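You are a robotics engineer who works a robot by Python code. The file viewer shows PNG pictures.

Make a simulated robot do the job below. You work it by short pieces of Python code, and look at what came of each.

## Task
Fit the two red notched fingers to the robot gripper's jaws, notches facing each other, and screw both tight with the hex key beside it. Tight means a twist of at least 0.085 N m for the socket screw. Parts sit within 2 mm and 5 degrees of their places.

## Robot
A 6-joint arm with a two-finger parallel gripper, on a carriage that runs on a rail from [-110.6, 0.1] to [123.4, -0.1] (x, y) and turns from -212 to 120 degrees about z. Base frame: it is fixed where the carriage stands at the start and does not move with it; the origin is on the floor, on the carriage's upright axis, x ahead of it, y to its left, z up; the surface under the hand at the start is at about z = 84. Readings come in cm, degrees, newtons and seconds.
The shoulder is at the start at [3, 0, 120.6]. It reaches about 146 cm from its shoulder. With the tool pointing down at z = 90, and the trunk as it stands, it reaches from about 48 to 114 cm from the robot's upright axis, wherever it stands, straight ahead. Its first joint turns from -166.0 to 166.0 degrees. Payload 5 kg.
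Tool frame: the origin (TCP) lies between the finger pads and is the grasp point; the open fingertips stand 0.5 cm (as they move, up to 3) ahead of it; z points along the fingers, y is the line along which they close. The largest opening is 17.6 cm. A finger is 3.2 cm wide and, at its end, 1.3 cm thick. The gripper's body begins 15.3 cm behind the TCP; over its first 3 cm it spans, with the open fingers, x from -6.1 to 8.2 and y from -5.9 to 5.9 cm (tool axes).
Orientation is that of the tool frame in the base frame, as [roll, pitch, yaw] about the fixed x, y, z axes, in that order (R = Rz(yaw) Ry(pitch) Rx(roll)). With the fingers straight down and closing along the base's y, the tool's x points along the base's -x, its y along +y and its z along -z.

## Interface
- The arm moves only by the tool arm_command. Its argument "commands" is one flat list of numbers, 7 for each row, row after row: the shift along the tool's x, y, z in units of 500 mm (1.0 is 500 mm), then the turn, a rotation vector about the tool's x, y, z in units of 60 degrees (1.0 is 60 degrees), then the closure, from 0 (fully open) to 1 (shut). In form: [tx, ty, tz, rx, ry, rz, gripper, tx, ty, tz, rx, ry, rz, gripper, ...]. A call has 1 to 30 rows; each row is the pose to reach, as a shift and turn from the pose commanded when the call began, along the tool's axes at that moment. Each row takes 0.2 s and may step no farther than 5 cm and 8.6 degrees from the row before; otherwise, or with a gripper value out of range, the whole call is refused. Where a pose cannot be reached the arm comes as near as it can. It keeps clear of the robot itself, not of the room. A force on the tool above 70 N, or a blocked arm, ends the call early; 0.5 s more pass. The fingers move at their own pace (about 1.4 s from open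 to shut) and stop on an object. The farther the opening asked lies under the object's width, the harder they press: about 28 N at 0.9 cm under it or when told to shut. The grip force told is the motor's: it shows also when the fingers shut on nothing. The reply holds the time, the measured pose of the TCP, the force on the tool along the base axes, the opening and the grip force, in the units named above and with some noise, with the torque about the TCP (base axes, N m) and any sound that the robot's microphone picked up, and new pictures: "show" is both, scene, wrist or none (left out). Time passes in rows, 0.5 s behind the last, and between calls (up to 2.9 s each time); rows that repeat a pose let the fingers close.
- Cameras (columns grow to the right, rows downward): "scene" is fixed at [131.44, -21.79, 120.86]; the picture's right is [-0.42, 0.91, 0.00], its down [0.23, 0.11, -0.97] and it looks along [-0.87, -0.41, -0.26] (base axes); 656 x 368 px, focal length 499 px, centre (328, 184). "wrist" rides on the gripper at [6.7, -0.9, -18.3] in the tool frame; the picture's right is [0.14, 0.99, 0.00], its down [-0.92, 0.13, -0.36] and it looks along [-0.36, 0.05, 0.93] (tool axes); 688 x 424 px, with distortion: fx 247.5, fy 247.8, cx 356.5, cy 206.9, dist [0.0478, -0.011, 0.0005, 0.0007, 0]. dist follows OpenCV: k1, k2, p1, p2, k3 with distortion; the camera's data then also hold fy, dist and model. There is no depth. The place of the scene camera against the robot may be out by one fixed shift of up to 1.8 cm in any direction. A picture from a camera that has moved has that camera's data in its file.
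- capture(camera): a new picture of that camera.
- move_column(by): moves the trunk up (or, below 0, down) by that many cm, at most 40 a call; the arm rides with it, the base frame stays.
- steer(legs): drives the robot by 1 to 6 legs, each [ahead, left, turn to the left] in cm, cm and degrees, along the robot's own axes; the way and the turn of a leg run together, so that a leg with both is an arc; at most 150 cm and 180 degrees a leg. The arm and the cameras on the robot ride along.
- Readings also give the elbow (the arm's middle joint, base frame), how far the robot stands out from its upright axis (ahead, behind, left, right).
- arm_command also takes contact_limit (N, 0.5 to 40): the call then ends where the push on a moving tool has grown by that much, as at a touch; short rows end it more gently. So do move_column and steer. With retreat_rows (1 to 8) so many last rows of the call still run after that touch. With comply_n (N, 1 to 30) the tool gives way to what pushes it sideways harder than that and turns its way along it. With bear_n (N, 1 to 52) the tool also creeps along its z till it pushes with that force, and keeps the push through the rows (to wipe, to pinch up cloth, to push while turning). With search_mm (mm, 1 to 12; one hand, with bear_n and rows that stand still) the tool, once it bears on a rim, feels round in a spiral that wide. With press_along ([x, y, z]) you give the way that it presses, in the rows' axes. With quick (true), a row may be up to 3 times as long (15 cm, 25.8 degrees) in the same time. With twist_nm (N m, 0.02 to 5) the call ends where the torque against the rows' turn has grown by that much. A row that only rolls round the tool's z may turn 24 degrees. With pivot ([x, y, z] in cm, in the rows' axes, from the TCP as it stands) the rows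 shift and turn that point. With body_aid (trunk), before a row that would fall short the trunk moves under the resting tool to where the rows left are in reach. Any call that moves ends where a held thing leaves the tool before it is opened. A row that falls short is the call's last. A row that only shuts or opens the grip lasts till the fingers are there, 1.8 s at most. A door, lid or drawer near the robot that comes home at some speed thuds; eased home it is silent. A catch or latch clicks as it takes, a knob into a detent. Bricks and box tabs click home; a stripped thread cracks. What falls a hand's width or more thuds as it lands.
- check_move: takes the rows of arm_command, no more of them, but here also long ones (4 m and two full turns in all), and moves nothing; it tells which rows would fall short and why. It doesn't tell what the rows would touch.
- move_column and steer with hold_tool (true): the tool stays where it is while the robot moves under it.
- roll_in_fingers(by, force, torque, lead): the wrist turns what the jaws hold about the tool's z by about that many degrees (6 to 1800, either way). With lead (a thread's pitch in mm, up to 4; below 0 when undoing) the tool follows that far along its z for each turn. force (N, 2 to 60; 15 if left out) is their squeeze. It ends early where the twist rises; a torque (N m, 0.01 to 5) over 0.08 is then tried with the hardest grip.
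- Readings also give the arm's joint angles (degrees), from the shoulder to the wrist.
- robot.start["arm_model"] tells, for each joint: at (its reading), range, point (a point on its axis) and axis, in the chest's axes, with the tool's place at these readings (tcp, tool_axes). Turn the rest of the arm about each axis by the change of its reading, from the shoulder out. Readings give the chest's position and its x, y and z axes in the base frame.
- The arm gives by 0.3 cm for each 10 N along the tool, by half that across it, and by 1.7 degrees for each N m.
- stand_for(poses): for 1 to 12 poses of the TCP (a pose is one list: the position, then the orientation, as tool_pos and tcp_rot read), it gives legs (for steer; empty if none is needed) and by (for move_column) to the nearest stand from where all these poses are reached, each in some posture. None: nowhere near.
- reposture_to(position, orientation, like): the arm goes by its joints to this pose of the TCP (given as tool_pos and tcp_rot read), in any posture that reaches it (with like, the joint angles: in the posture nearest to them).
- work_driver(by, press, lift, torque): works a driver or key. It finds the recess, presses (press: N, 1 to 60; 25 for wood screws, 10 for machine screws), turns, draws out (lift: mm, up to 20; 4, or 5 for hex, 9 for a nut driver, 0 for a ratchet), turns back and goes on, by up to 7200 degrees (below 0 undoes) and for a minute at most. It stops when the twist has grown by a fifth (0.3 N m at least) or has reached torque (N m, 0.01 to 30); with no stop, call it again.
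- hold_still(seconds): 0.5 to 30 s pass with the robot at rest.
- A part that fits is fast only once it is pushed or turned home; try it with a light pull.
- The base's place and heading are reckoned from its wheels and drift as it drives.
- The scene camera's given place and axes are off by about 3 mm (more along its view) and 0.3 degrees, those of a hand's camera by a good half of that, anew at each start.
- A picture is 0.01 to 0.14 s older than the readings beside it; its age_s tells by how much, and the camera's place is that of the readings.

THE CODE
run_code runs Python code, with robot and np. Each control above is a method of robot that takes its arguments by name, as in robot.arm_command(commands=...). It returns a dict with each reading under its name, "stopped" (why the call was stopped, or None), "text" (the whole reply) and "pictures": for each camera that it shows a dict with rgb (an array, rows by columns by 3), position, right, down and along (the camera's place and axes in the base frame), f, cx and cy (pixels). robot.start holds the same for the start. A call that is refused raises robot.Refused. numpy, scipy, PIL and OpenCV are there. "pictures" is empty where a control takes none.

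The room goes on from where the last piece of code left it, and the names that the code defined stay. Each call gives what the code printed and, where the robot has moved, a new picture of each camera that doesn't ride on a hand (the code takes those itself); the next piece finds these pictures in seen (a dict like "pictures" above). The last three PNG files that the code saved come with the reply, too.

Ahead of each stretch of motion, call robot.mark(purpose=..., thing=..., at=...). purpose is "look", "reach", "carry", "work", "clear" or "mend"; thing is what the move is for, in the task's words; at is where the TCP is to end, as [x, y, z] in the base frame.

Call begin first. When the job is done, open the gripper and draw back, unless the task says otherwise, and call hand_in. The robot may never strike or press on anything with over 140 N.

Request:
begin()

```text
The code runs in /workdir/runs/start0.
time_s: 0.0
tool_pos: [5.58, -65.22, 118.52]
tcp_rot: [-180.0, 0.1, 180.0]
contact_force: [-0.4, 0.3, 1.4]
ft_torque: [0.02, -0.03, -0.02]
finger_gap: 17.59
grasp_force: 0.0
joint angles: [87.7, 20.7, 0.0, 111.0, 0.0, 48.3, -87.7]
elbow: [4.21, -27.06, 179.78]
trunk travel left (down, up): [-17.3, 17.7]
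robot x, y, heading: [0.07, 0.05, -0.1]
stands out: [146.4, 133.6, 33.0, 77.2]
chest position: [-0.03, 0.02, 120.44]
chest axes: [[1.0, 0.0, 0.0], [0.0, 1.0, 0.0], [0.0, 0.0, 1.0]]
at 0 s; pictures: scene
```

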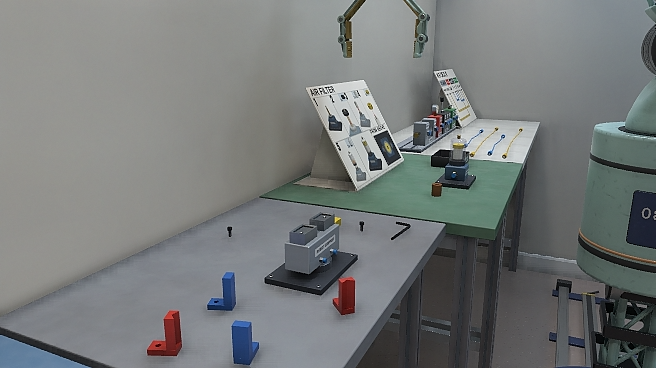

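```python
from PIL import Image
import cv2
print(robot.start.keys())
print(robot.start['arm_model'])
s=robot.capture(camera='scene')
w=robot.capture(camera='wrist')
print(s.keys())
P=s['pictures']['scene']; print({k:v for k,v in P.items() if k!='rgb'})
W=w['pictures']['wrist']; print({k:v for k,v in W.items() if k!='rgb'})
Image.fromarray(P['rgb'][190:368,120:450]).resize((330*4,178*4),Image.BICUBIC).save('s.png')
Image.fromarray(W['rgb']).resize((688*2,424*2),Image.BICUBIC).save('w.png')
```

```text
dict_keys(['stopped', 'text', 'time_s', 'tool_pos', 'tcp_rot', 'contact_force', 'ft_torque', 'finger_gap', 'grasp_force', 'joint angles', 'elbow', 'trunk travel left (down, up)', 'robot x, y, heading', 'stands out', 'chest position', 'chest axes', 'pictures', 'arm_model'])
{'at': [87.7, 20.68, 0.0, 111.02, -0.01, 48.3, -87.7], 'range': [[-164.0, 164.0], [-84.0, 118.0], [0.0, 0.0], [2.0, 147.0], [-164.0, 164.0], [-115.0, 115.0], [-172.0, 172.0]], 'point': [[3.0, 0.0, -17.8], [3.0, 0.0, 0.0], [3.28, -6.88, 18.23], [4.09, -27.13, 59.18], [4.66, -41.35, 52.53], [5.62, -65.21, 31.25], [5.62, -65.22, 24.25]], 'axis': [[0.0, 0.0, -1.0], [0.9992, 0.0401, 0.0], [0.0, 0.0, 0.0], [0.9992, 0.0401, 0.0], [0.0299, -0.746, -0.6652], [0.9992, 0.0402, -0.0001], [-0.0001, 0.0, -1.0]], 'slides': [False, False, False, False, False, False, False], 'tcp': [5.61, -65.22, -2.05], 'tool_axes': [[-1.0, 0.0, 0.0001], [0.0, 1.0, 0.0], [-0.0001, 0.0, -1.0]]}
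dict_keys(['stopped', 'text', 'taken', 'pictures'])
{'position': array([131.44, -21.79, 120.86]), 'right': array([-0.4248,  0.9053,  0.    ]), 'down': array([ 0.2344,  0.11  , -0.9659]), 'along': array([-0.8744, -0.4103, -0.259 ]), 'f': 498.9, 'cx': 328.0, 'cy': 184.0, 'age_s': 0.081}
{'position': array([ -1.05, -66.04, 136.68]), 'right': array([-1.384e-01,  9.904e-01,  3.000e-04]), 'down': array([0.9228, 0.1289, 0.3631]), 'along': array([ 0.3595,  0.0505, -0.9318]), 'f': 247.5, 'cx': 356.5, 'cy': 206.9, 'fy': 247.8, 'dist': array([ 0.0478, -0.011 ,  0.0005,  0.0007,  0.    ]), 'model': 'radial', 'age_s': 0.043}
at 0 s; pictures: s.png, w.png
```

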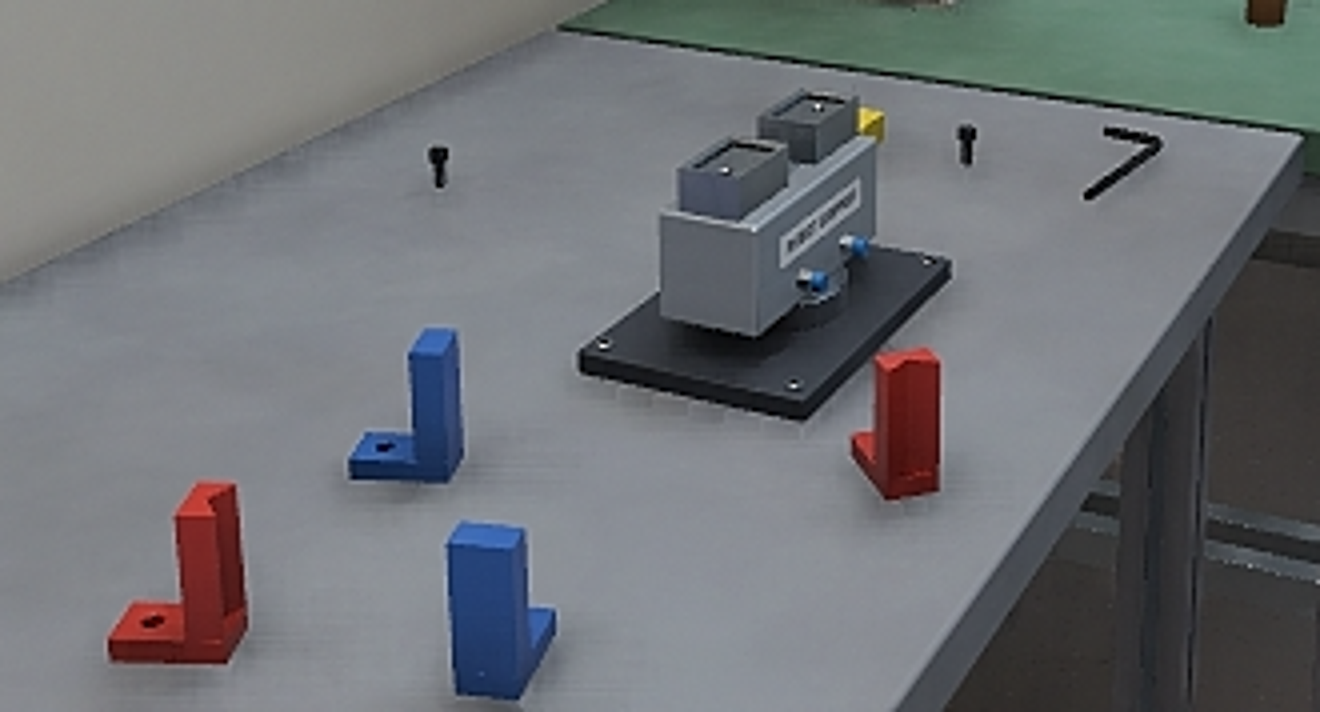

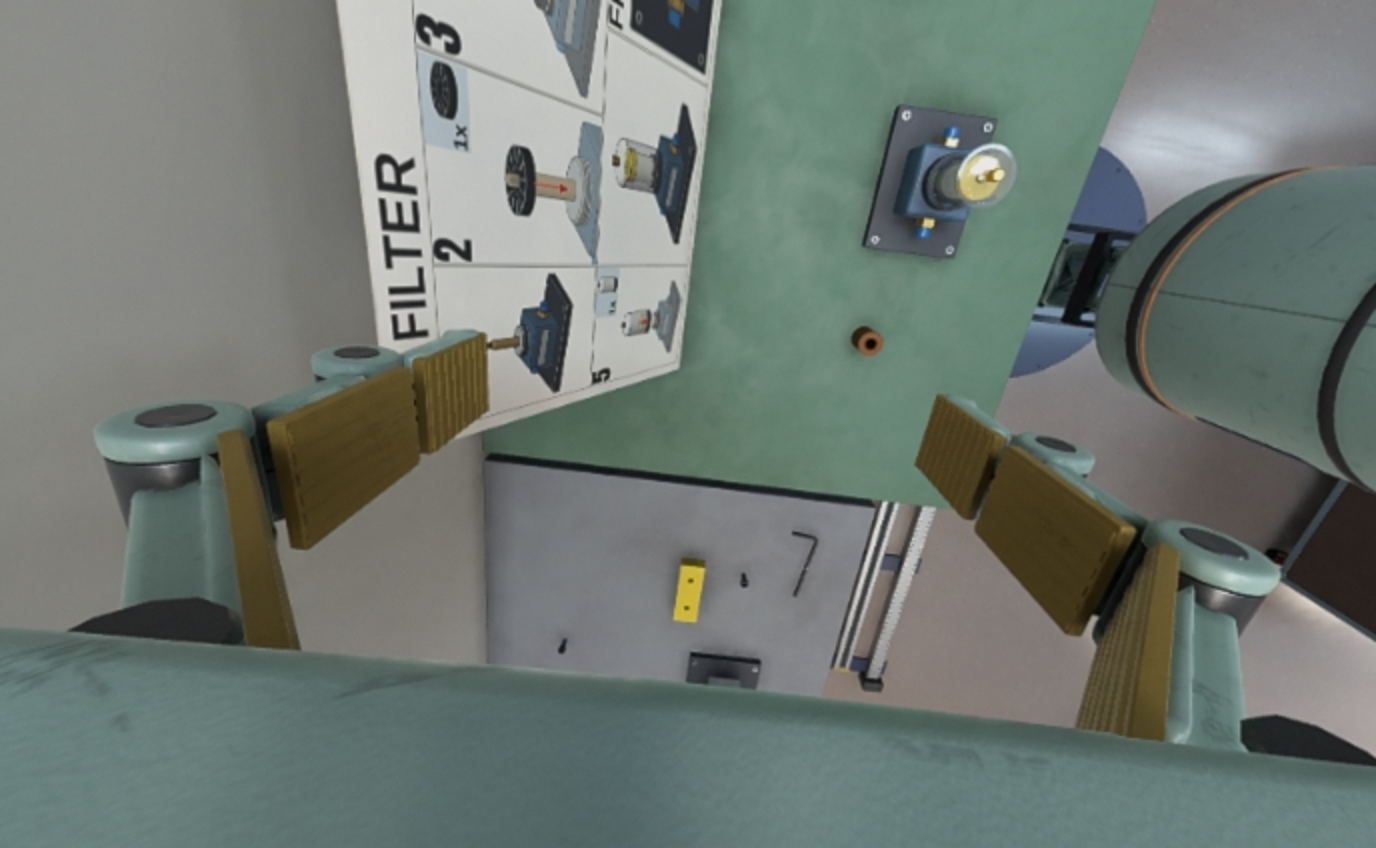

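```python
from scipy.spatial.transform import Rotation as Rot, Slerp
np.set_printoptions(precision=3,suppress=True)
def grab(cam,n=6):
    ps=[robot.capture(camera=cam)['pictures'][cam] for _ in range(n)]
    p=dict(ps[-1]); p['rgb']=np.clip(np.mean([q['rgb'].astype(float) for q in ps],0)+.5,0,255).astype(np.uint8)
    for k in ('position','right','down','along'): p[k]=np.mean([q[k] for q in ps],0)
    p['spread']=np.std([q['position'] for q in ps],0)
    return p
def KD(p):
    K=np.array([[p['f'],0,p['cx']],[0,p.get('fy',p['f']),p['cy']],[0,0,1.]])
    return K,np.array(p.get('dist',np.zeros(5)),float)
def ray(p,u,v):
    K,D=KD(p)
    x,y=cv2.undistortPointsIter(np.array([[[u,v]]],float),K,D,None,None,(3,50,1e-9))[0,0]
    d=x*p['right']+y*p['down']+p['along']; return d/np.linalg.norm(d)
def onz(p,u,v,z):
    d=ray(p,u,v); return p['position']+d*(z-p['position'][2])/d[2]
def proj(p,X):
    X=np.atleast_2d(np.array(X,float))-p['position']; K,D=KD(p)
    c=X@np.array([p['right'],p['down'],p['along']]).T
    return cv2.projectPoints(c,np.zeros(3),np.zeros(3),K,D)[0][:,0]
def tri(obs):
    A=np.zeros((3,3));b=np.zeros(3)
    for p,u,v in obs:
        d=ray(p,u,v);M=np.eye(3)-np.outer(d,d);A+=M;b+=M@p['position']
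    X=np.linalg.solve(A,b)
    return X,[ (proj(p,X)[0]-[u,v]).round(1) for p,u,v in obs]
from PIL import ImageDraw
def crop(p,x0,y0,x1,y1,s,name,grid=10,pts=None,gain=1,lines=None):
    a=p['rgb'][y0:y1,x0:x1]
    if gain!=1: a=(255*(a/255.)**(1/gain)).astype(np.uint8)
    im=Image.fromarray(a).resize(((x1-x0)*s,(y1-y0)*s),Image.BICUBIC)
    d=ImageDraw.Draw(im)
    if grid:
        for x in range(-(-x0//grid)*grid,x1,grid):
            X=(x-x0+.5)*s; d.line([X,0,X,8],fill=(255,255,0)); d.text((X+2,8),str(x),fill=(255,255,0))
            for y in range(-(-y0//grid)*grid,y1,grid):
                Y=(y-y0+.5)*s; d.ellipse([X-1,Y-1,X+1,Y+1],fill=(255,255,0))
        for y in range(-(-y0//grid)*grid,y1,grid):
            Y=(y-y0+.5)*s; d.line([0,Y,8,Y],fill=(255,255,0)); d.text((10,Y-4),str(y),fill=(255,255,0))
    if pts is not None:
        for u,v in pts:
            X=(u-x0+.5)*s;Y=(v-y0+.5)*s; d.ellipse([X-2,Y-2,X+2,Y+2],fill=(0,255,0))
    if lines is not None:
        for L in lines:
            d.line([((u-x0+.5)*s,(v-y0+.5)*s) for u,v in L],fill=(0,255,0))
    im.save(name); return im
S0=grab('scene',12);W0=grab('wrist',12)
print(W0['spread'])
crop(S0,255,200,420,300,8,'a.png')
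crop(S0,135,260,275,368,8,'b.png')
crop(W0,260,240,440,350,7,'c.png')
```

```text
[0. 0. 0.]
at 0 s; pictures: a.png, b.png, c.png
```

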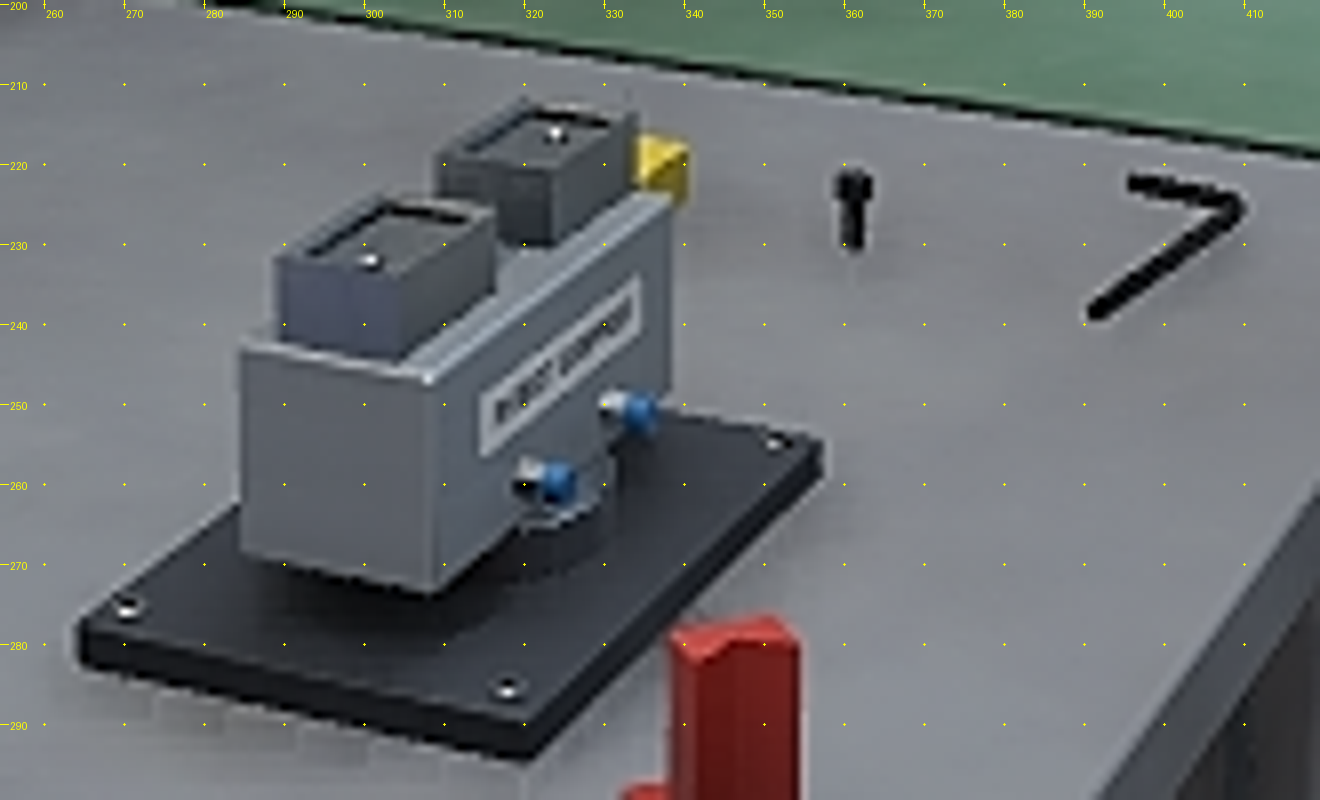

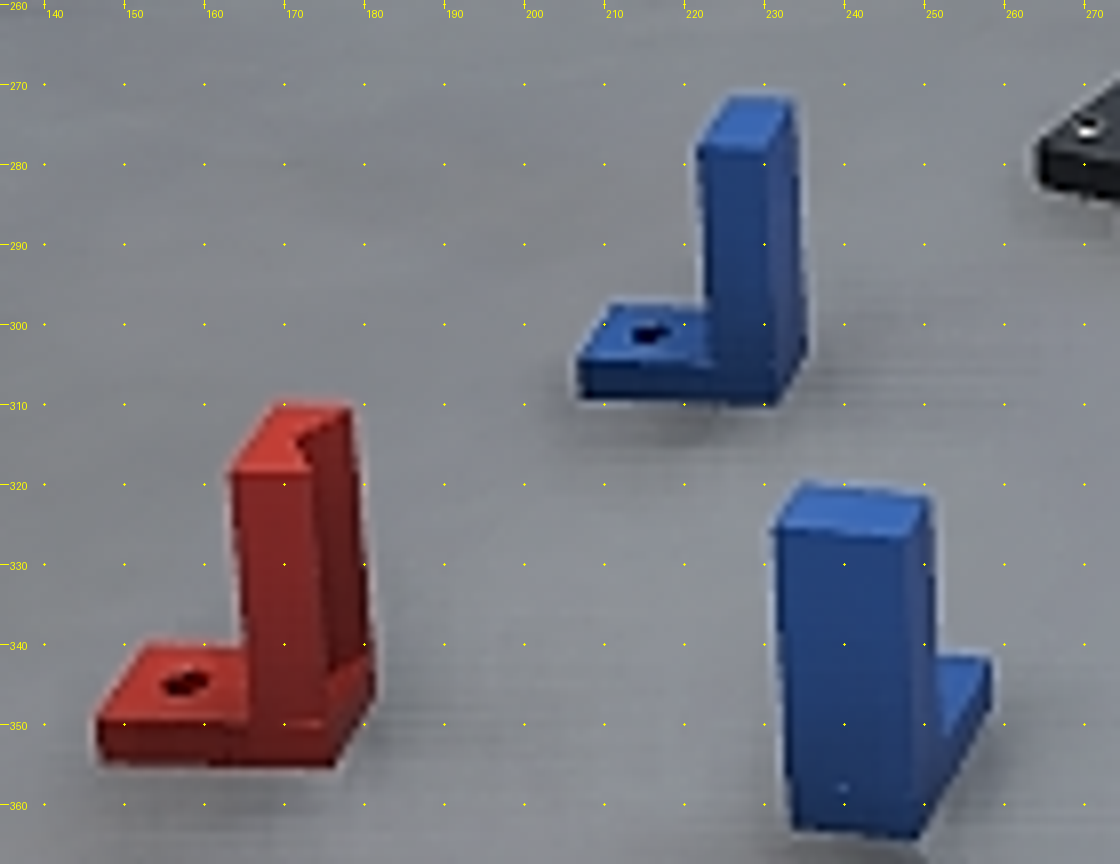

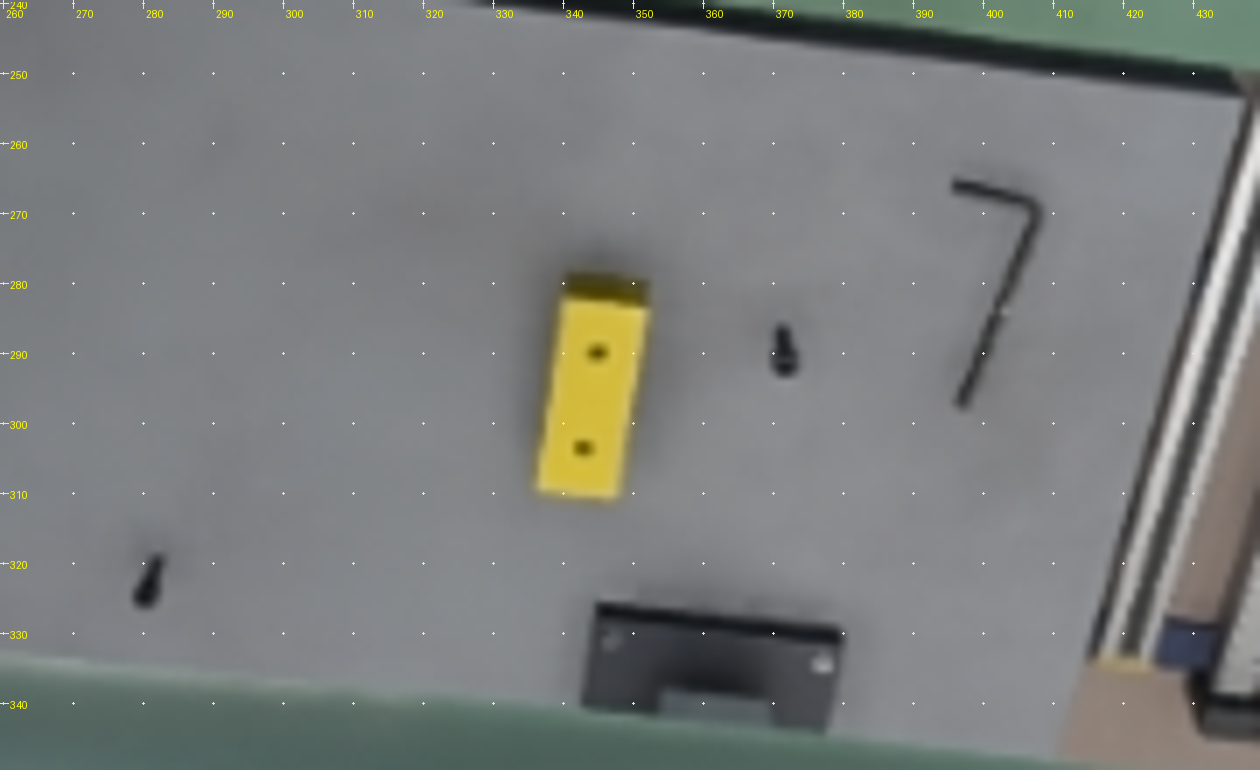

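```python
L={'keytip':((391,238.7),(396.8,297.5)),'keyshort':((395.7,222.2),(395.7,265.8)),'keybend':((409,225),(407.5,269)),
'scr1 foot':((361.2,230.3),(371.3,286.5)),'scr1 top':((361.3,221.5),(371.6,291.8)),
'scr2 foot':((229.5,236.3),(282,319.3)),'scr2 top':((229.3,227.3),(280.3,325)),
'platecorner':((357.3,254.3),(379.7,331.5)),'platescrew':((351.2,254.7),(377,334.3)),'yellow':((340.5,217.3),(352.2,283.3))}
for k,(a,b) in L.items():
    print(k,tri([(S0,*a),(W0,*b)]),onz(S0,*a,84),onz(W0,*b,84))
for k,a in {'redA1':(147,355),'redA2':(176.5,355.3),'redA3':(181.3,346.5),'blue1':(231,310),'blue2':(249,364),'redB1':(342,314.5),'redB2':(354.5,312.5),'redB3':(333,302.5),'pl1':(264.5,282.5),'pl2':(320.5,294.5),'pl3':(357,258.5)}.items():
    print(k,onz(S0,*a,84))
crop(S0,320,265,380,325,12,'a.png')
Image.fromarray(S0['rgb']).resize((1312,736),Image.BICUBIC).save('b.png')
```

```text
keytip (array([ 42.473, -49.584,  84.914]), [array([1., 0.]), array([-0.7,  0.1])]) [ 40.291 -50.47   84.   ] [ 43.188 -49.108  84.   ]
keyshort (array([ 32.956, -51.697,  85.014]), [array([0.7, 0. ]), array([-0.6,  0. ])]) [ 30.245 -52.68   84.   ] [ 33.582 -51.27   84.   ]
keybend (array([ 33.445, -48.625,  85.006]), [array([ 0.6, -0. ]), array([-0.5,  0. ])]) [ 30.776 -49.489  84.   ] [ 34.088 -48.159  84.   ]
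scr1 foot (array([ 40.181, -56.709,  84.754]), [array([1.3, 0.2]), array([-1. ,  0.2])]) [ 38.305 -57.72   84.   ] [ 40.672 -56.32   84.   ]
scr1 top (array([ 40.21 , -56.726,  86.69 ]), [array([1.2, 0.2]), array([-1. ,  0.2])]) [ 33.051 -59.762  84.   ] [ 42.322 -55.977  84.   ]
scr2 foot (array([ 54.611, -79.162,  84.518]), [array([2.3, 1.4]), array([-1.9,  1.2])]) [ 53.07  -80.878  84.   ] [ 54.671 -78.798  84.   ]
scr2 top (array([ 54.608, -79.08 ,  86.425]), [array([2.4, 1.5]), array([-2. ,  1.3])]) [ 48.651 -84.134  84.   ] [ 56.744 -79.18   84.   ]
platecorner (array([ 53.871, -52.176,  85.493]), [array([1.1, 0.2]), array([-0.7,  0.1])]) [ 50.62  -53.661  84.   ] [ 55.389 -51.593  84.   ]
platescrew (array([ 54.838, -52.861,  85.647]), [array([1.6, 0.3]), array([-1. ,  0.2])]) [ 51.279 -54.622  84.   ] [ 56.508 -52.171  84.   ]
yellow (array([ 38.719, -61.926,  86.339]), [array([1.8, 0.4]), array([-1.5,  0.4])]) [ 32.371 -65.123  84.   ] [ 40.37  -61.362  84.   ]
redA1 [ 91.464 -65.582  84.   ]
redA2 [ 89.945 -62.194  84.   ]
redA3 [ 88.184 -62.959  84.   ]
blue1 [ 77.748 -62.724  84.   ]
blue2 [ 87.598 -52.975  84.   ]
redB1 [ 72.006 -47.445  84.   ]
redB2 [ 70.712 -46.026  84.   ]
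redB3 [ 69.332 -50.098  84.   ]
pl1 [ 67.994 -63.085  84.   ]
pl2 [ 67.834 -52.93   84.   ]
pl3 [ 52.453 -52.984  84.   ]
at 0 s; pictures: a.png, b.png
```

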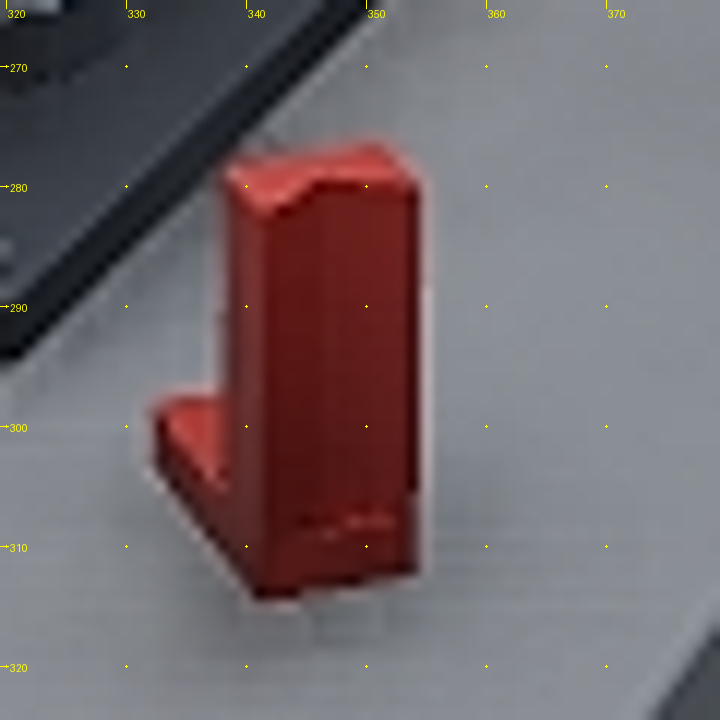

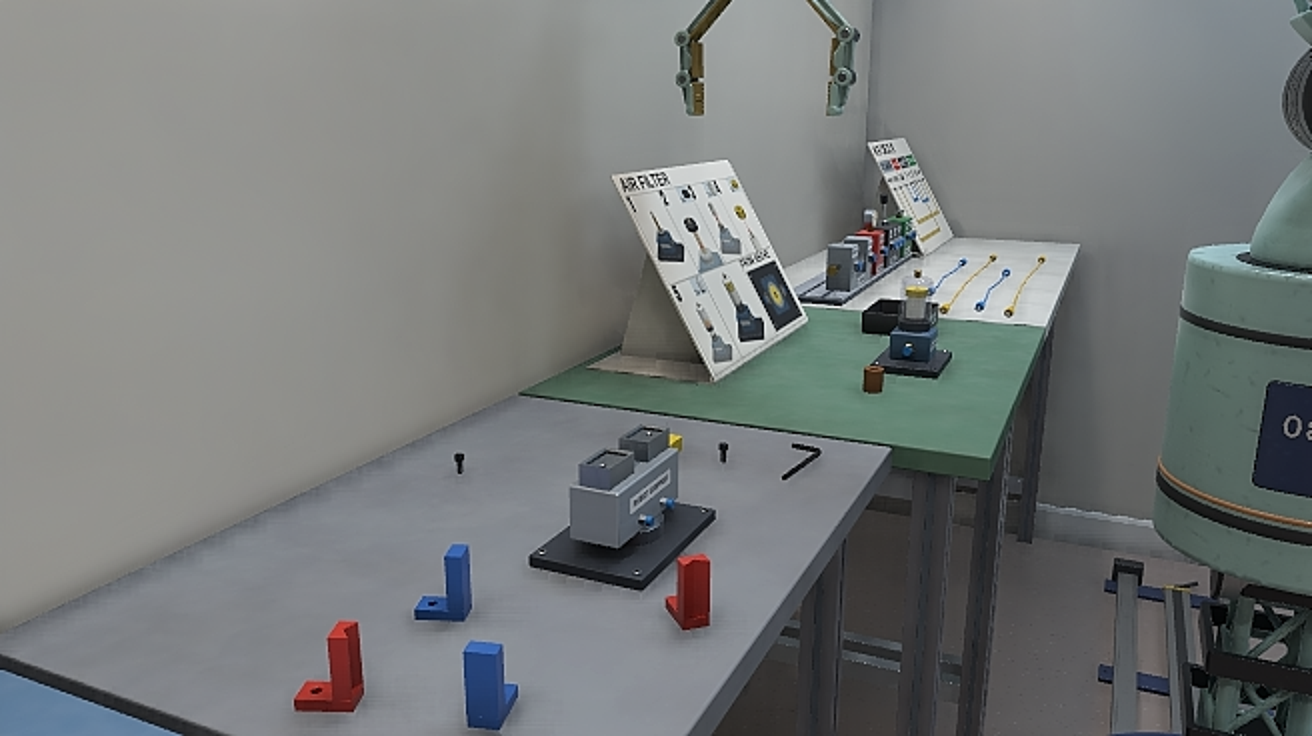

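```python
def show(r):
    print({k:r[k] for k in ('stopped','time_s','tool_pos','tcp_rot','contact_force','ft_torque','finger_gap','grasp_force','joint angles') if k in r})
robot.mark(purpose='reach',thing='red notched finger',at=[67.6,-65.2,118.5])
r=robot.steer(legs=[[62,0,0]])
print(r['text'])
W1=grab('wrist',8); S1=grab('scene',8)
crop(W1,0,0,688,424,2,'a.png',grid=50)
```

```text
time_s: 3.8
tool_pos: [69.06, -65.2, 118.45]
tcp_rot: [-180.0, -0.1, -179.5]
contact_force: [-0.1, -0.6, -0.2]
ft_torque: [0.05, -0.01, 0.0]
finger_gap: 17.59
grasp_force: 0.0
joint angles: [87.7, 20.7, 0.0, 111.0, -0.1, 48.3, -87.6]
elbow: [67.04, -27.17, 179.89]
trunk travel left (down, up): [-17.3, 17.7]
robot x, y, heading: [62.69, -0.37, 0.5]
stands out: [83.6, 196.6, 33.0, 77.2]
chest position: [62.9, -0.05, 120.63]
chest axes: [[1.0, 0.0073, 0.0001], [-0.0073, 1.0, 0.0001], [0.0, -0.0001, 1.0]]
at 4 s; pictures: scene, a.png
```

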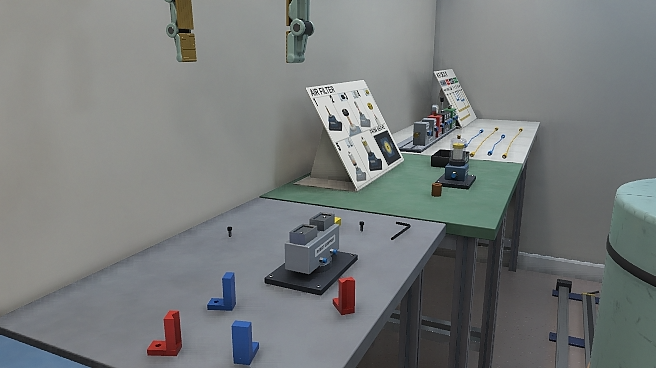

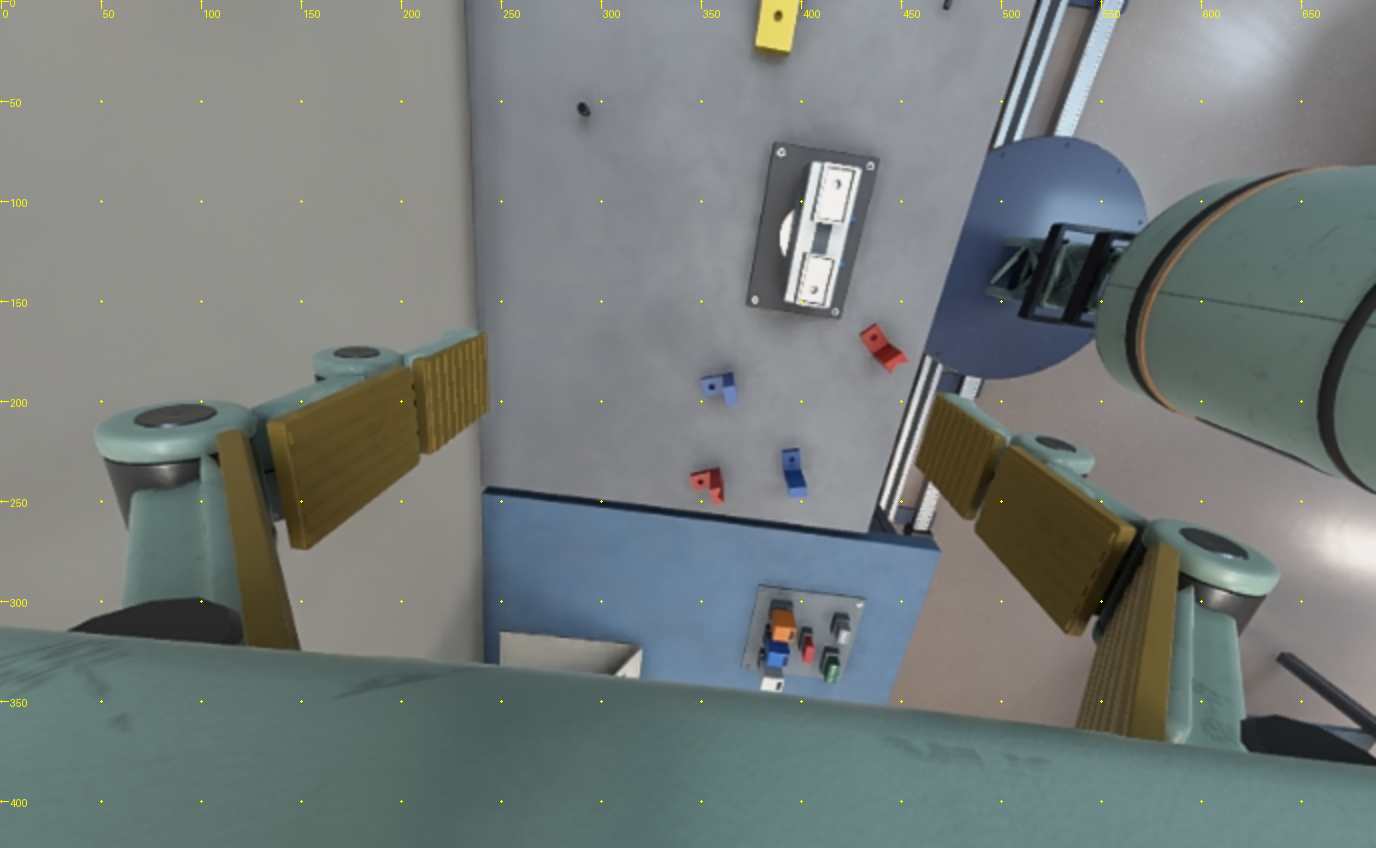

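```python
R1=r
crop(W1,360,60,470,195,8,'a.png')
crop(W1,335,175,415,260,10,'b.png')
print({k:v for k,v in W1.items() if k!='rgb'})
c=robot.capture(camera='wrist'); print(c['text'],c['taken'])
```

```text
{'position': array([ 62.28, -66.04, 136.78]), 'right': array([-0.146,  0.989, -0.001]), 'down': array([0.922, 0.137, 0.362]), 'along': array([ 0.358,  0.052, -0.932]), 'f': 247.5, 'cx': 356.5, 'cy': 206.9, 'fy': 247.8, 'dist': array([ 0.048, -0.011,  0.001,  0.001,  0.   ]), 'model': 'radial', 'age_s': 0.021, 'spread': array([0., 0., 0.])}
taken
at 4 s; pictures: a.png, b.png
```

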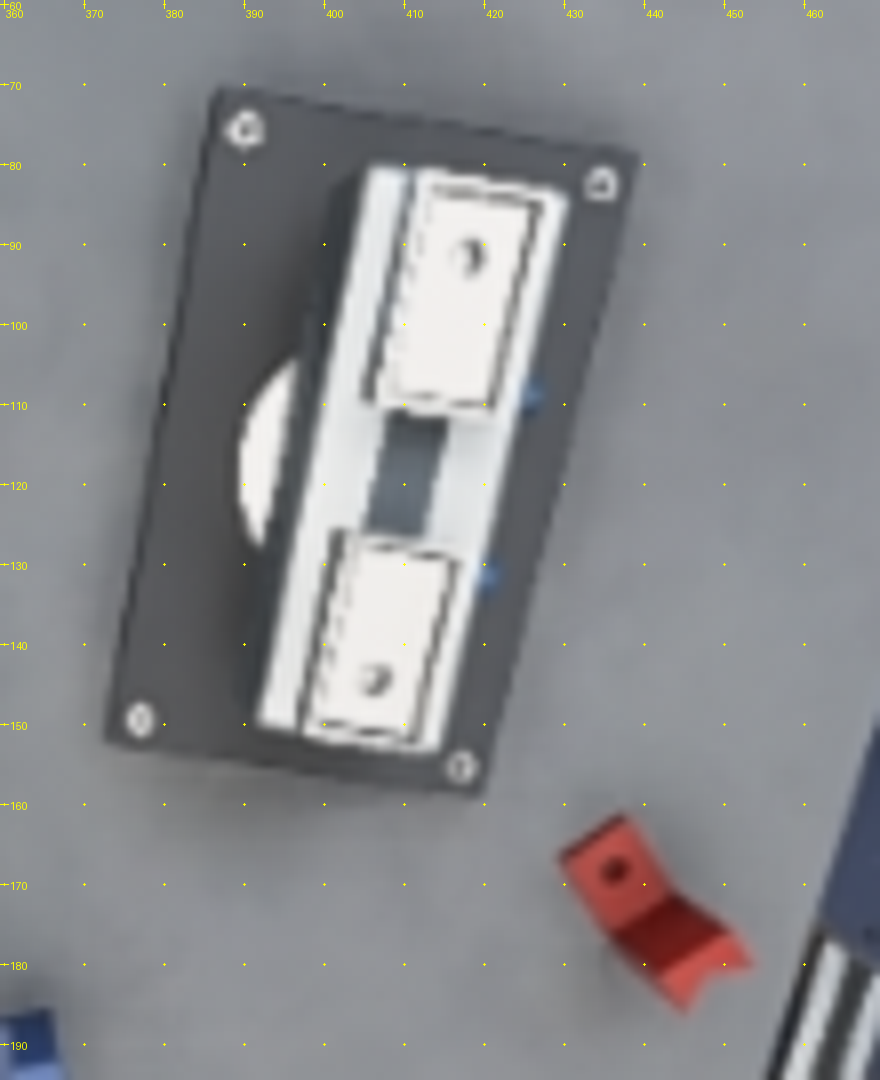

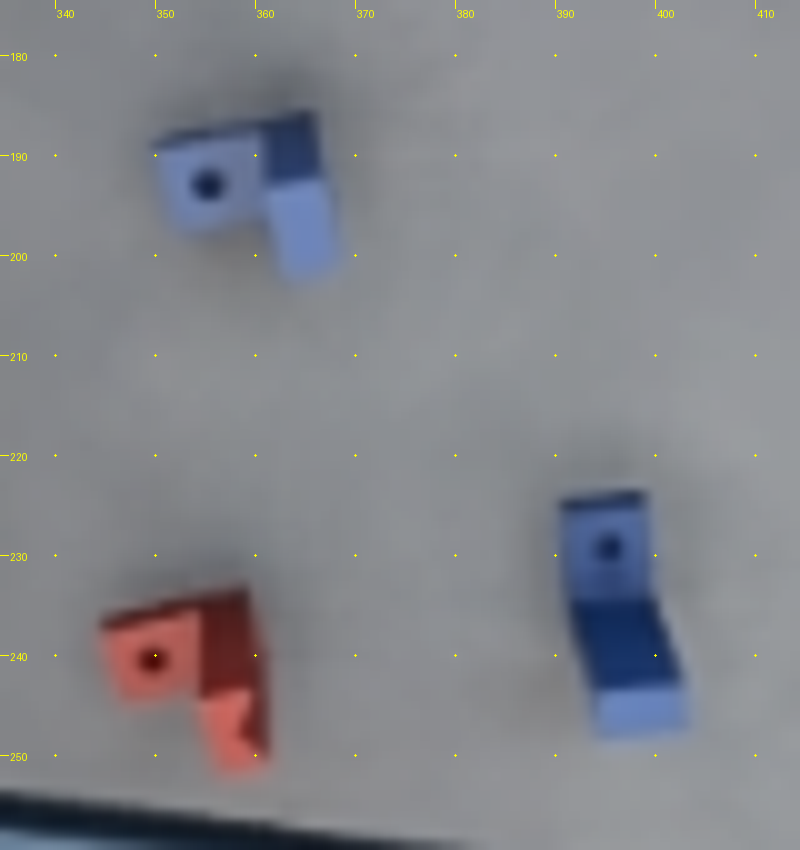

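```python
L1={'ps_nn':((270.3,275.6),(377,149.4)),'ps_pp':((317.9,285.7),(417.1,155.3)),'ps_mp':((351.2,254.7),(434.6,82.5)),
'holeP':((300.7,231.8),(406.3,144.3)),'holeM':((323.9,216),(418,91.7)),'redAhole':((157.7,344.8),(349.8,240.5)),'bluehole':((215.7,301.2),(355.3,193)),
'scr2':((229.3,228),(290.3,53)),'Btop1':((341.5,282),(445,186.3)),'Btop2':((354.7,279.8),(454,180.2)),'Btop3':((351,276.3),(450.7,175.8)),'Atop':((163,318.3),(356.3,252.3))}
for k,(a,b) in L1.items():
    print(k,tri([(S0,*a),(W1,*b)]))
for z in (84.5,85,85.5,86):
    q=[onz(W1,*u,z) for u in [(377,149.4),(417.1,155.3),(434.6,82.5),(390.1,75.6)]]
    print(z,np.array(q)[:,:2].ravel(),[round(np.linalg.norm(q[i]-q[i-1]),2) for i in range(4)])
print(onz(W1,436.4,168.3,85.2),onz(W1,429.3,167,85.2),onz(W1,437.7,161.3,85.2))
```

```text
ps_nn (array([ 68.998, -61.101,  86.079]), [array([ 1., -0.]), array([-0.7,  0.3])])
ps_pp (array([ 68.935, -52.776,  86.046]), [array([ 0.3, -0. ]), array([-0.2,  0.1])])
ps_mp (array([ 55.756, -52.769,  86.068]), [array([0.1, 0. ]), array([-0.1,  0. ])])
holeP (array([ 66.445, -56.955,  93.311]), [array([ 0.4, -0. ]), array([-0.4,  0.1])])
holeM (array([ 58.286, -56.9  ,  93.424]), [array([-0.,  0.]), array([ 0., -0.])])
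redAhole (array([ 90.824, -63.79 ,  85.51 ]), [array([2.9, 0.4]), array([-1.3,  0.8])])
bluehole (array([ 78.933, -64.145,  85.665]), [array([1.8, 0.1]), array([-1. ,  0.5])])
scr2 (array([ 55.215, -78.905,  86.803]), [array([1.2, 0.1]), array([-1.2,  0.6])])
Btop1 (array([ 73.491, -46.941,  89.888]), [array([-0.1,  0.1]), array([ 0.1, -0. ])])
Btop2 (array([ 72.056, -45.563,  89.871]), [array([-0.2,  0.1]), array([ 0.2, -0. ])])
Btop3 (array([ 71.297, -46.442,  89.897]), [array([-0.2,  0.1]), array([ 0.2, -0. ])])
Atop (array([ 91.16 , -62.175,  89.749]), [array([2.9, 0.5]), array([-1.3,  0.8])])
84.5 [ 69.12  -60.81   69.114 -52.328  55.545 -52.341  55.58  -60.798] [np.float64(13.54), np.float64(8.48), np.float64(13.57), np.float64(8.46)]
85 [ 69.054 -60.86   69.048 -52.459  55.609 -52.472  55.644 -60.848] [np.float64(13.41), np.float64(8.4), np.float64(13.44), np.float64(8.38)]
85.5 [ 68.989 -60.91   68.983 -52.59   55.673 -52.603  55.708 -60.898] [np.float64(13.28), np.float64(8.32), np.float64(13.31), np.float64(8.3)]
86 [ 68.924 -60.96   68.918 -52.722  55.738 -52.734  55.773 -60.948] [np.float64(13.15), np.float64(8.24), np.float64(13.18), np.float64(8.21)]
[ 71.083 -47.897  85.2  ] [ 71.026 -49.426  85.2  ] [ 69.623 -48.021  85.2  ]
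at 4 s; pictures: none, as the robot has not moved
```

```python
def Rof(r): return Rot.from_euler('xyz',r['tcp_rot'],degrees=True)
def Rdown(az):  # tool x azimuth, fingers straight down
    a=np.radians(az); x=np.array([np.cos(a),np.sin(a),0]); z=np.array([0,0,-1.]); return Rot.from_matrix(np.array([x,np.cross(z,x),z]).T)
CMD={'p':np.array([69.02,-65.16,118.5]),'R':Rdown(180.45),'g':0.0}
LOG=[]
def rows_of(poses):
    out=[];Ri=CMD['R'].inv()
    for p,R,g in poses:
        out+=list(Ri.apply(np.array(p)-CMD['p'])/50)+list((Ri*R).as_rotvec(degrees=True)/60)+[float(g)]
    return [float(x) for x in out]
def send(poses,**kw):
    r=robot.arm_command(commands=rows_of(poses),**kw)
    if r['stopped'] is None and not any(k in kw for k in('bear_n','comply_n')):
        CMD.update(p=np.array(poses[-1][0],float),R=poses[-1][1],g=poses[-1][2])
    else:
        CMD.update(p=np.array(r['tool_pos'],float),g=poses[-1][2])
        if (poses[-1][1].inv()*CMD['R']).magnitude()>1e-3 or 'comply_n' in kw: CMD['R']=Rof(r)
    LOG.append((dict(CMD),{k:v for k,v in r.items() if k!='pictures'})); show(r)
    print('  cmd',CMD['p'],'meas-cmd',np.array(r['tool_pos'])-CMD['p'],(Rof(r)*CMD['R'].inv()).as_rotvec(degrees=True))
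    return r
def plan(way,R=None,g=None,v=3.5,w=6.5,rs=(0,1),gs=(0,0.7),rad=3.0,nmin=2):
    pts=[CMD['p']]+[np.array(q,float) for q in way]
    R=CMD['R'] if R is None else R; g=CMD['g'] if g is None else g
    P=[pts[0]]
    for i in range(1,len(pts)-1):
        a,b,c=pts[i-1:i+2]; la=np.linalg.norm(a-b); lc=np.linalg.norm(c-b)
        A=b+(a-b)/la*min(rad,la/2); C=b+(c-b)/lc*min(rad,lc/2)
        P+=[(1-t)**2*A+2*t*(1-t)*b+t*t*C for t in np.linspace(0,1,12)]
    P=np.array(P+[pts[-1]]); s=np.r_[0,np.cumsum(np.linalg.norm(np.diff(P,axis=0),axis=1)+1e-9)]
    rv=(R*CMD['R'].inv()).as_rotvec()
    sm=lambda x:(lambda y:0.5*y+0.5*y*y*(3-2*y))(np.clip(x,0,1))
    for n in range(nmin,200):
        t=np.arange(n+1)/n; a=0.25
        u=np.where(t<a,t*t/(2*a),np.where(t>1-a,1-a-(1-t)**2/(2*a),t-a/2))/(1-a)
        Q=np.array([np.interp(u*s[-1],s,P[:,k]) for k in range(3)]).T
        f=u if rs==(0,1) else sm((u-rs[0])/(rs[1]-rs[0]))
        if np.linalg.norm(np.diff(Q,axis=0),axis=1).max()<=v and np.degrees(np.linalg.norm(rv))*np.diff(f).max()<=w: break
    return [(Q[i],Rot.from_rotvec(rv*f[i])*CMD['R'],g if u[i]>=gs[0] else CMD['g']) for i in range(1,n+1)]
def go(way,R=None,g=None,kw={},**k):
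    ps=plan(way,R,g,**k)
    while ps:
        r=send(ps[:30],**kw); ps=ps[30:]
        if r['stopped']: print(r['text']); break
    return r
VIEWS={}
def look(name,n=8):
    p=grab('wrist',n); p['cmd']=dict(CMD); p['read']=LOG[-1][1]; VIEWS[name]=p; return p
W1['cmd']=dict(CMD);W1['read']=R1;VIEWS['W1']=W1
robot.mark(purpose='reach',thing='red notched finger',at=[72.3,-46.7,97])
r=go([[69.5,-54,104]],Rdown(208),0.72)
W2=look('W2');S2=grab('scene',8)
crop(W2,0,0,688,424,2,'a.png',grid=50)
crop(S2,220,60,420,320,4,'b.png',grid=20)
print(W2['position'],CMD['R'].inv().apply(W2['position']-CMD['p']))
```

```text
{'stopped': None, 'time_s': 5.8, 'tool_pos': [69.3, -53.98, 103.88], 'tcp_rot': [179.9, -0.3, -152.0], 'contact_force': [0.5, 0.5, 0.0], 'ft_torque': [0.03, 0.02, 0.03], 'finger_gap': 4.98, 'grasp_force': 0.2, 'joint angles': [86.6, 23.9, 0.0, 131.5, -0.8, 24.6, -113.6]}
  cmd [ 69.5 -54.  104. ] meas-cmd [-0.2   0.02 -0.12] [-0.053  0.312 -0.   ]
[ 63.98 -57.85 122.23] [  6.681  -0.808 -18.23 ]
at 6 s; pictures: scene, a.png, b.png
```

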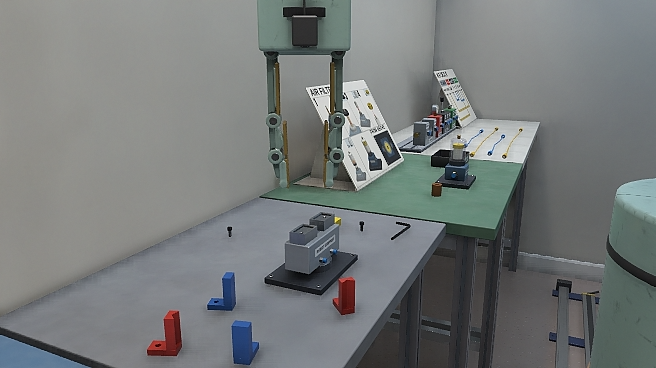

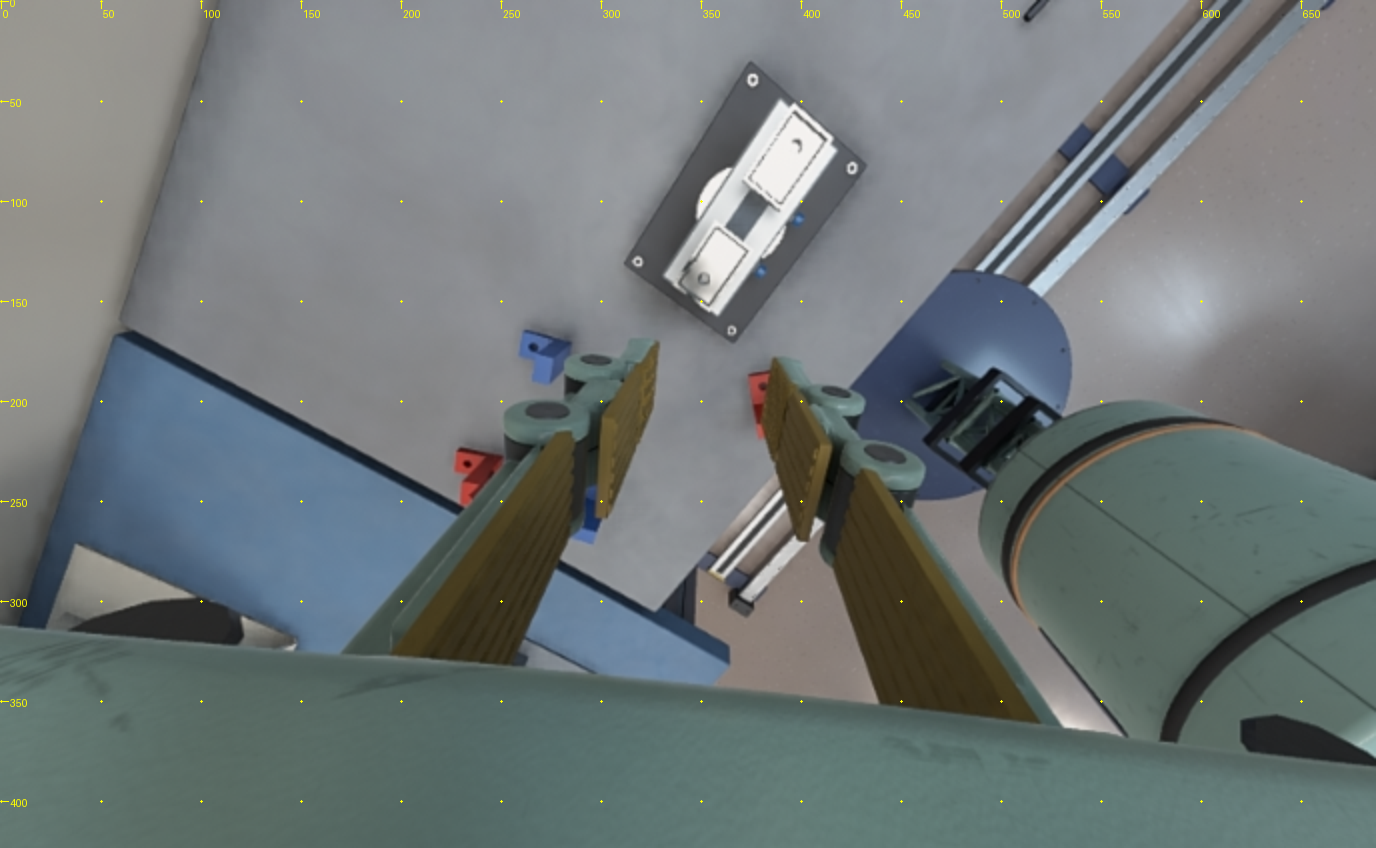

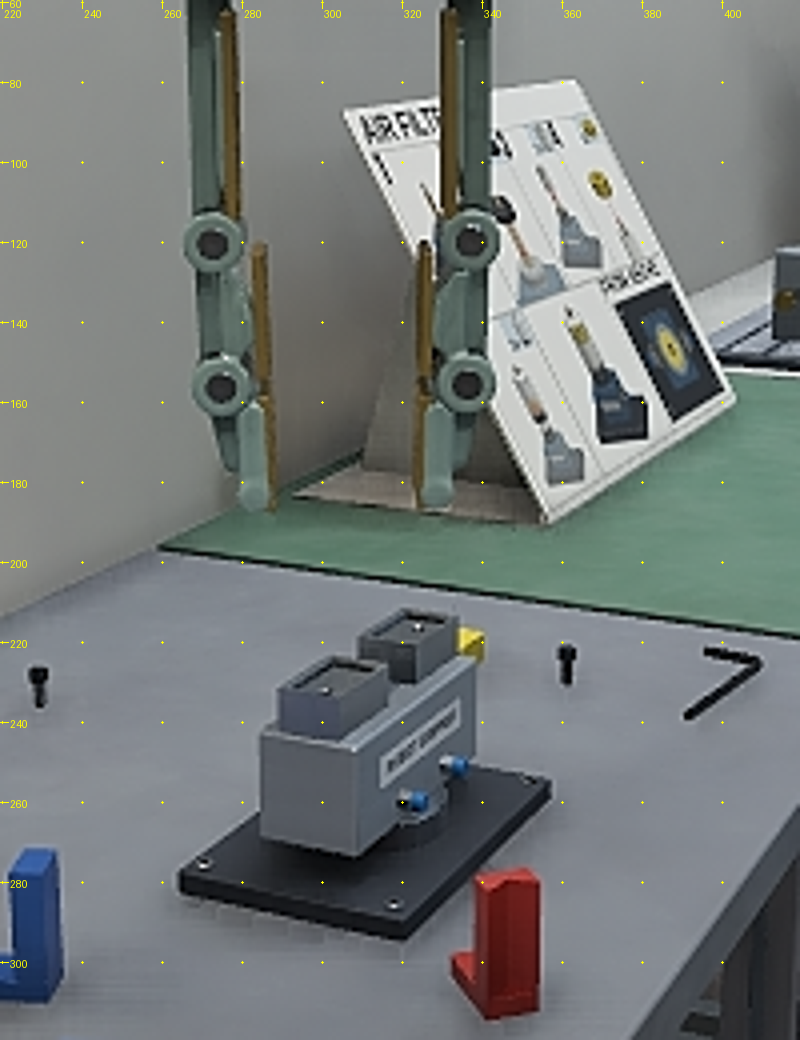

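```python
crop(W2,305,25,440,175,7,'a.png')
crop(W2,290,160,430,280,8,'b.png')
crop(S2,260,140,350,200,12,'c.png')
def cen(p,u,v,r=4.5,sign=1,it=4):
    g=p['rgb'].astype(float).mean(2)*sign
    for _ in range(it):
        x0,y0=int(round(u)),int(round(v));n=int(r+3)
        Y,X=np.mgrid[y0-n:y0+n+1,x0-n:x0+n+1];a=g[y0-n:y0+n+1,x0-n:x0+n+1]
        d=np.hypot(X-u,Y-v);bg=np.median(a[(d>r-.3)&(d<r+.8)])
        w=np.clip(a-bg-8,0,None)*np.clip(r-d+.5,0,1)
        u,v=(w*X).sum()/w.sum(),(w*Y).sum()/w.sum()
    return round(u,2),round(v,2)
OBS={}
for k,a,b in [('ps_pn',(377,149.4),(318.5,130.3)),('ps_pp',(417.1,155.3),(365.5,164.6)),('ps_mp',(434.6,82.5),(425.7,83.4)),('ps_mn',(390.1,75.6),(376,39.3))]:
    OBS[k]={'W1':cen(W1,*a,3.2),'W2':cen(W2,*b,4.3)}
    print(k,OBS[k],tri([(W1,*OBS[k]['W1']),(W2,*OBS[k]['W2'])]))
```

```text
ps_pn {'W1': (np.float64(377.03), np.float64(149.49)), 'W2': (np.float64(318.44), np.float64(130.33))} (array([ 69.217, -60.778,  84.311]), [array([-0. ,  0.3]), array([ 0.2, -0.3])])
ps_pp {'W1': (np.float64(417.32), np.float64(155.35)), 'W2': (np.float64(365.5), np.float64(164.72))} (array([ 69.215, -52.193,  84.19 ]), [array([-0. ,  0.3]), array([ 0.2, -0.3])])
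ps_mp {'W1': (np.float64(434.85), np.float64(82.43)), 'W2': (np.float64(425.65), np.float64(83.55))} (array([ 55.425, -52.07 ,  83.574]), [array([-0.1,  0.1]), array([ 0.2, -0. ])])
ps_mn {'W1': (np.float64(390.11), np.float64(75.71)), 'W2': (np.float64(375.86), np.float64(39.46))} (array([ 55.572, -60.769,  84.191]), [array([-0.1,  0.1]), array([ 0.1, -0. ])])
at 6 s; pictures: a.png, b.png, c.png
```

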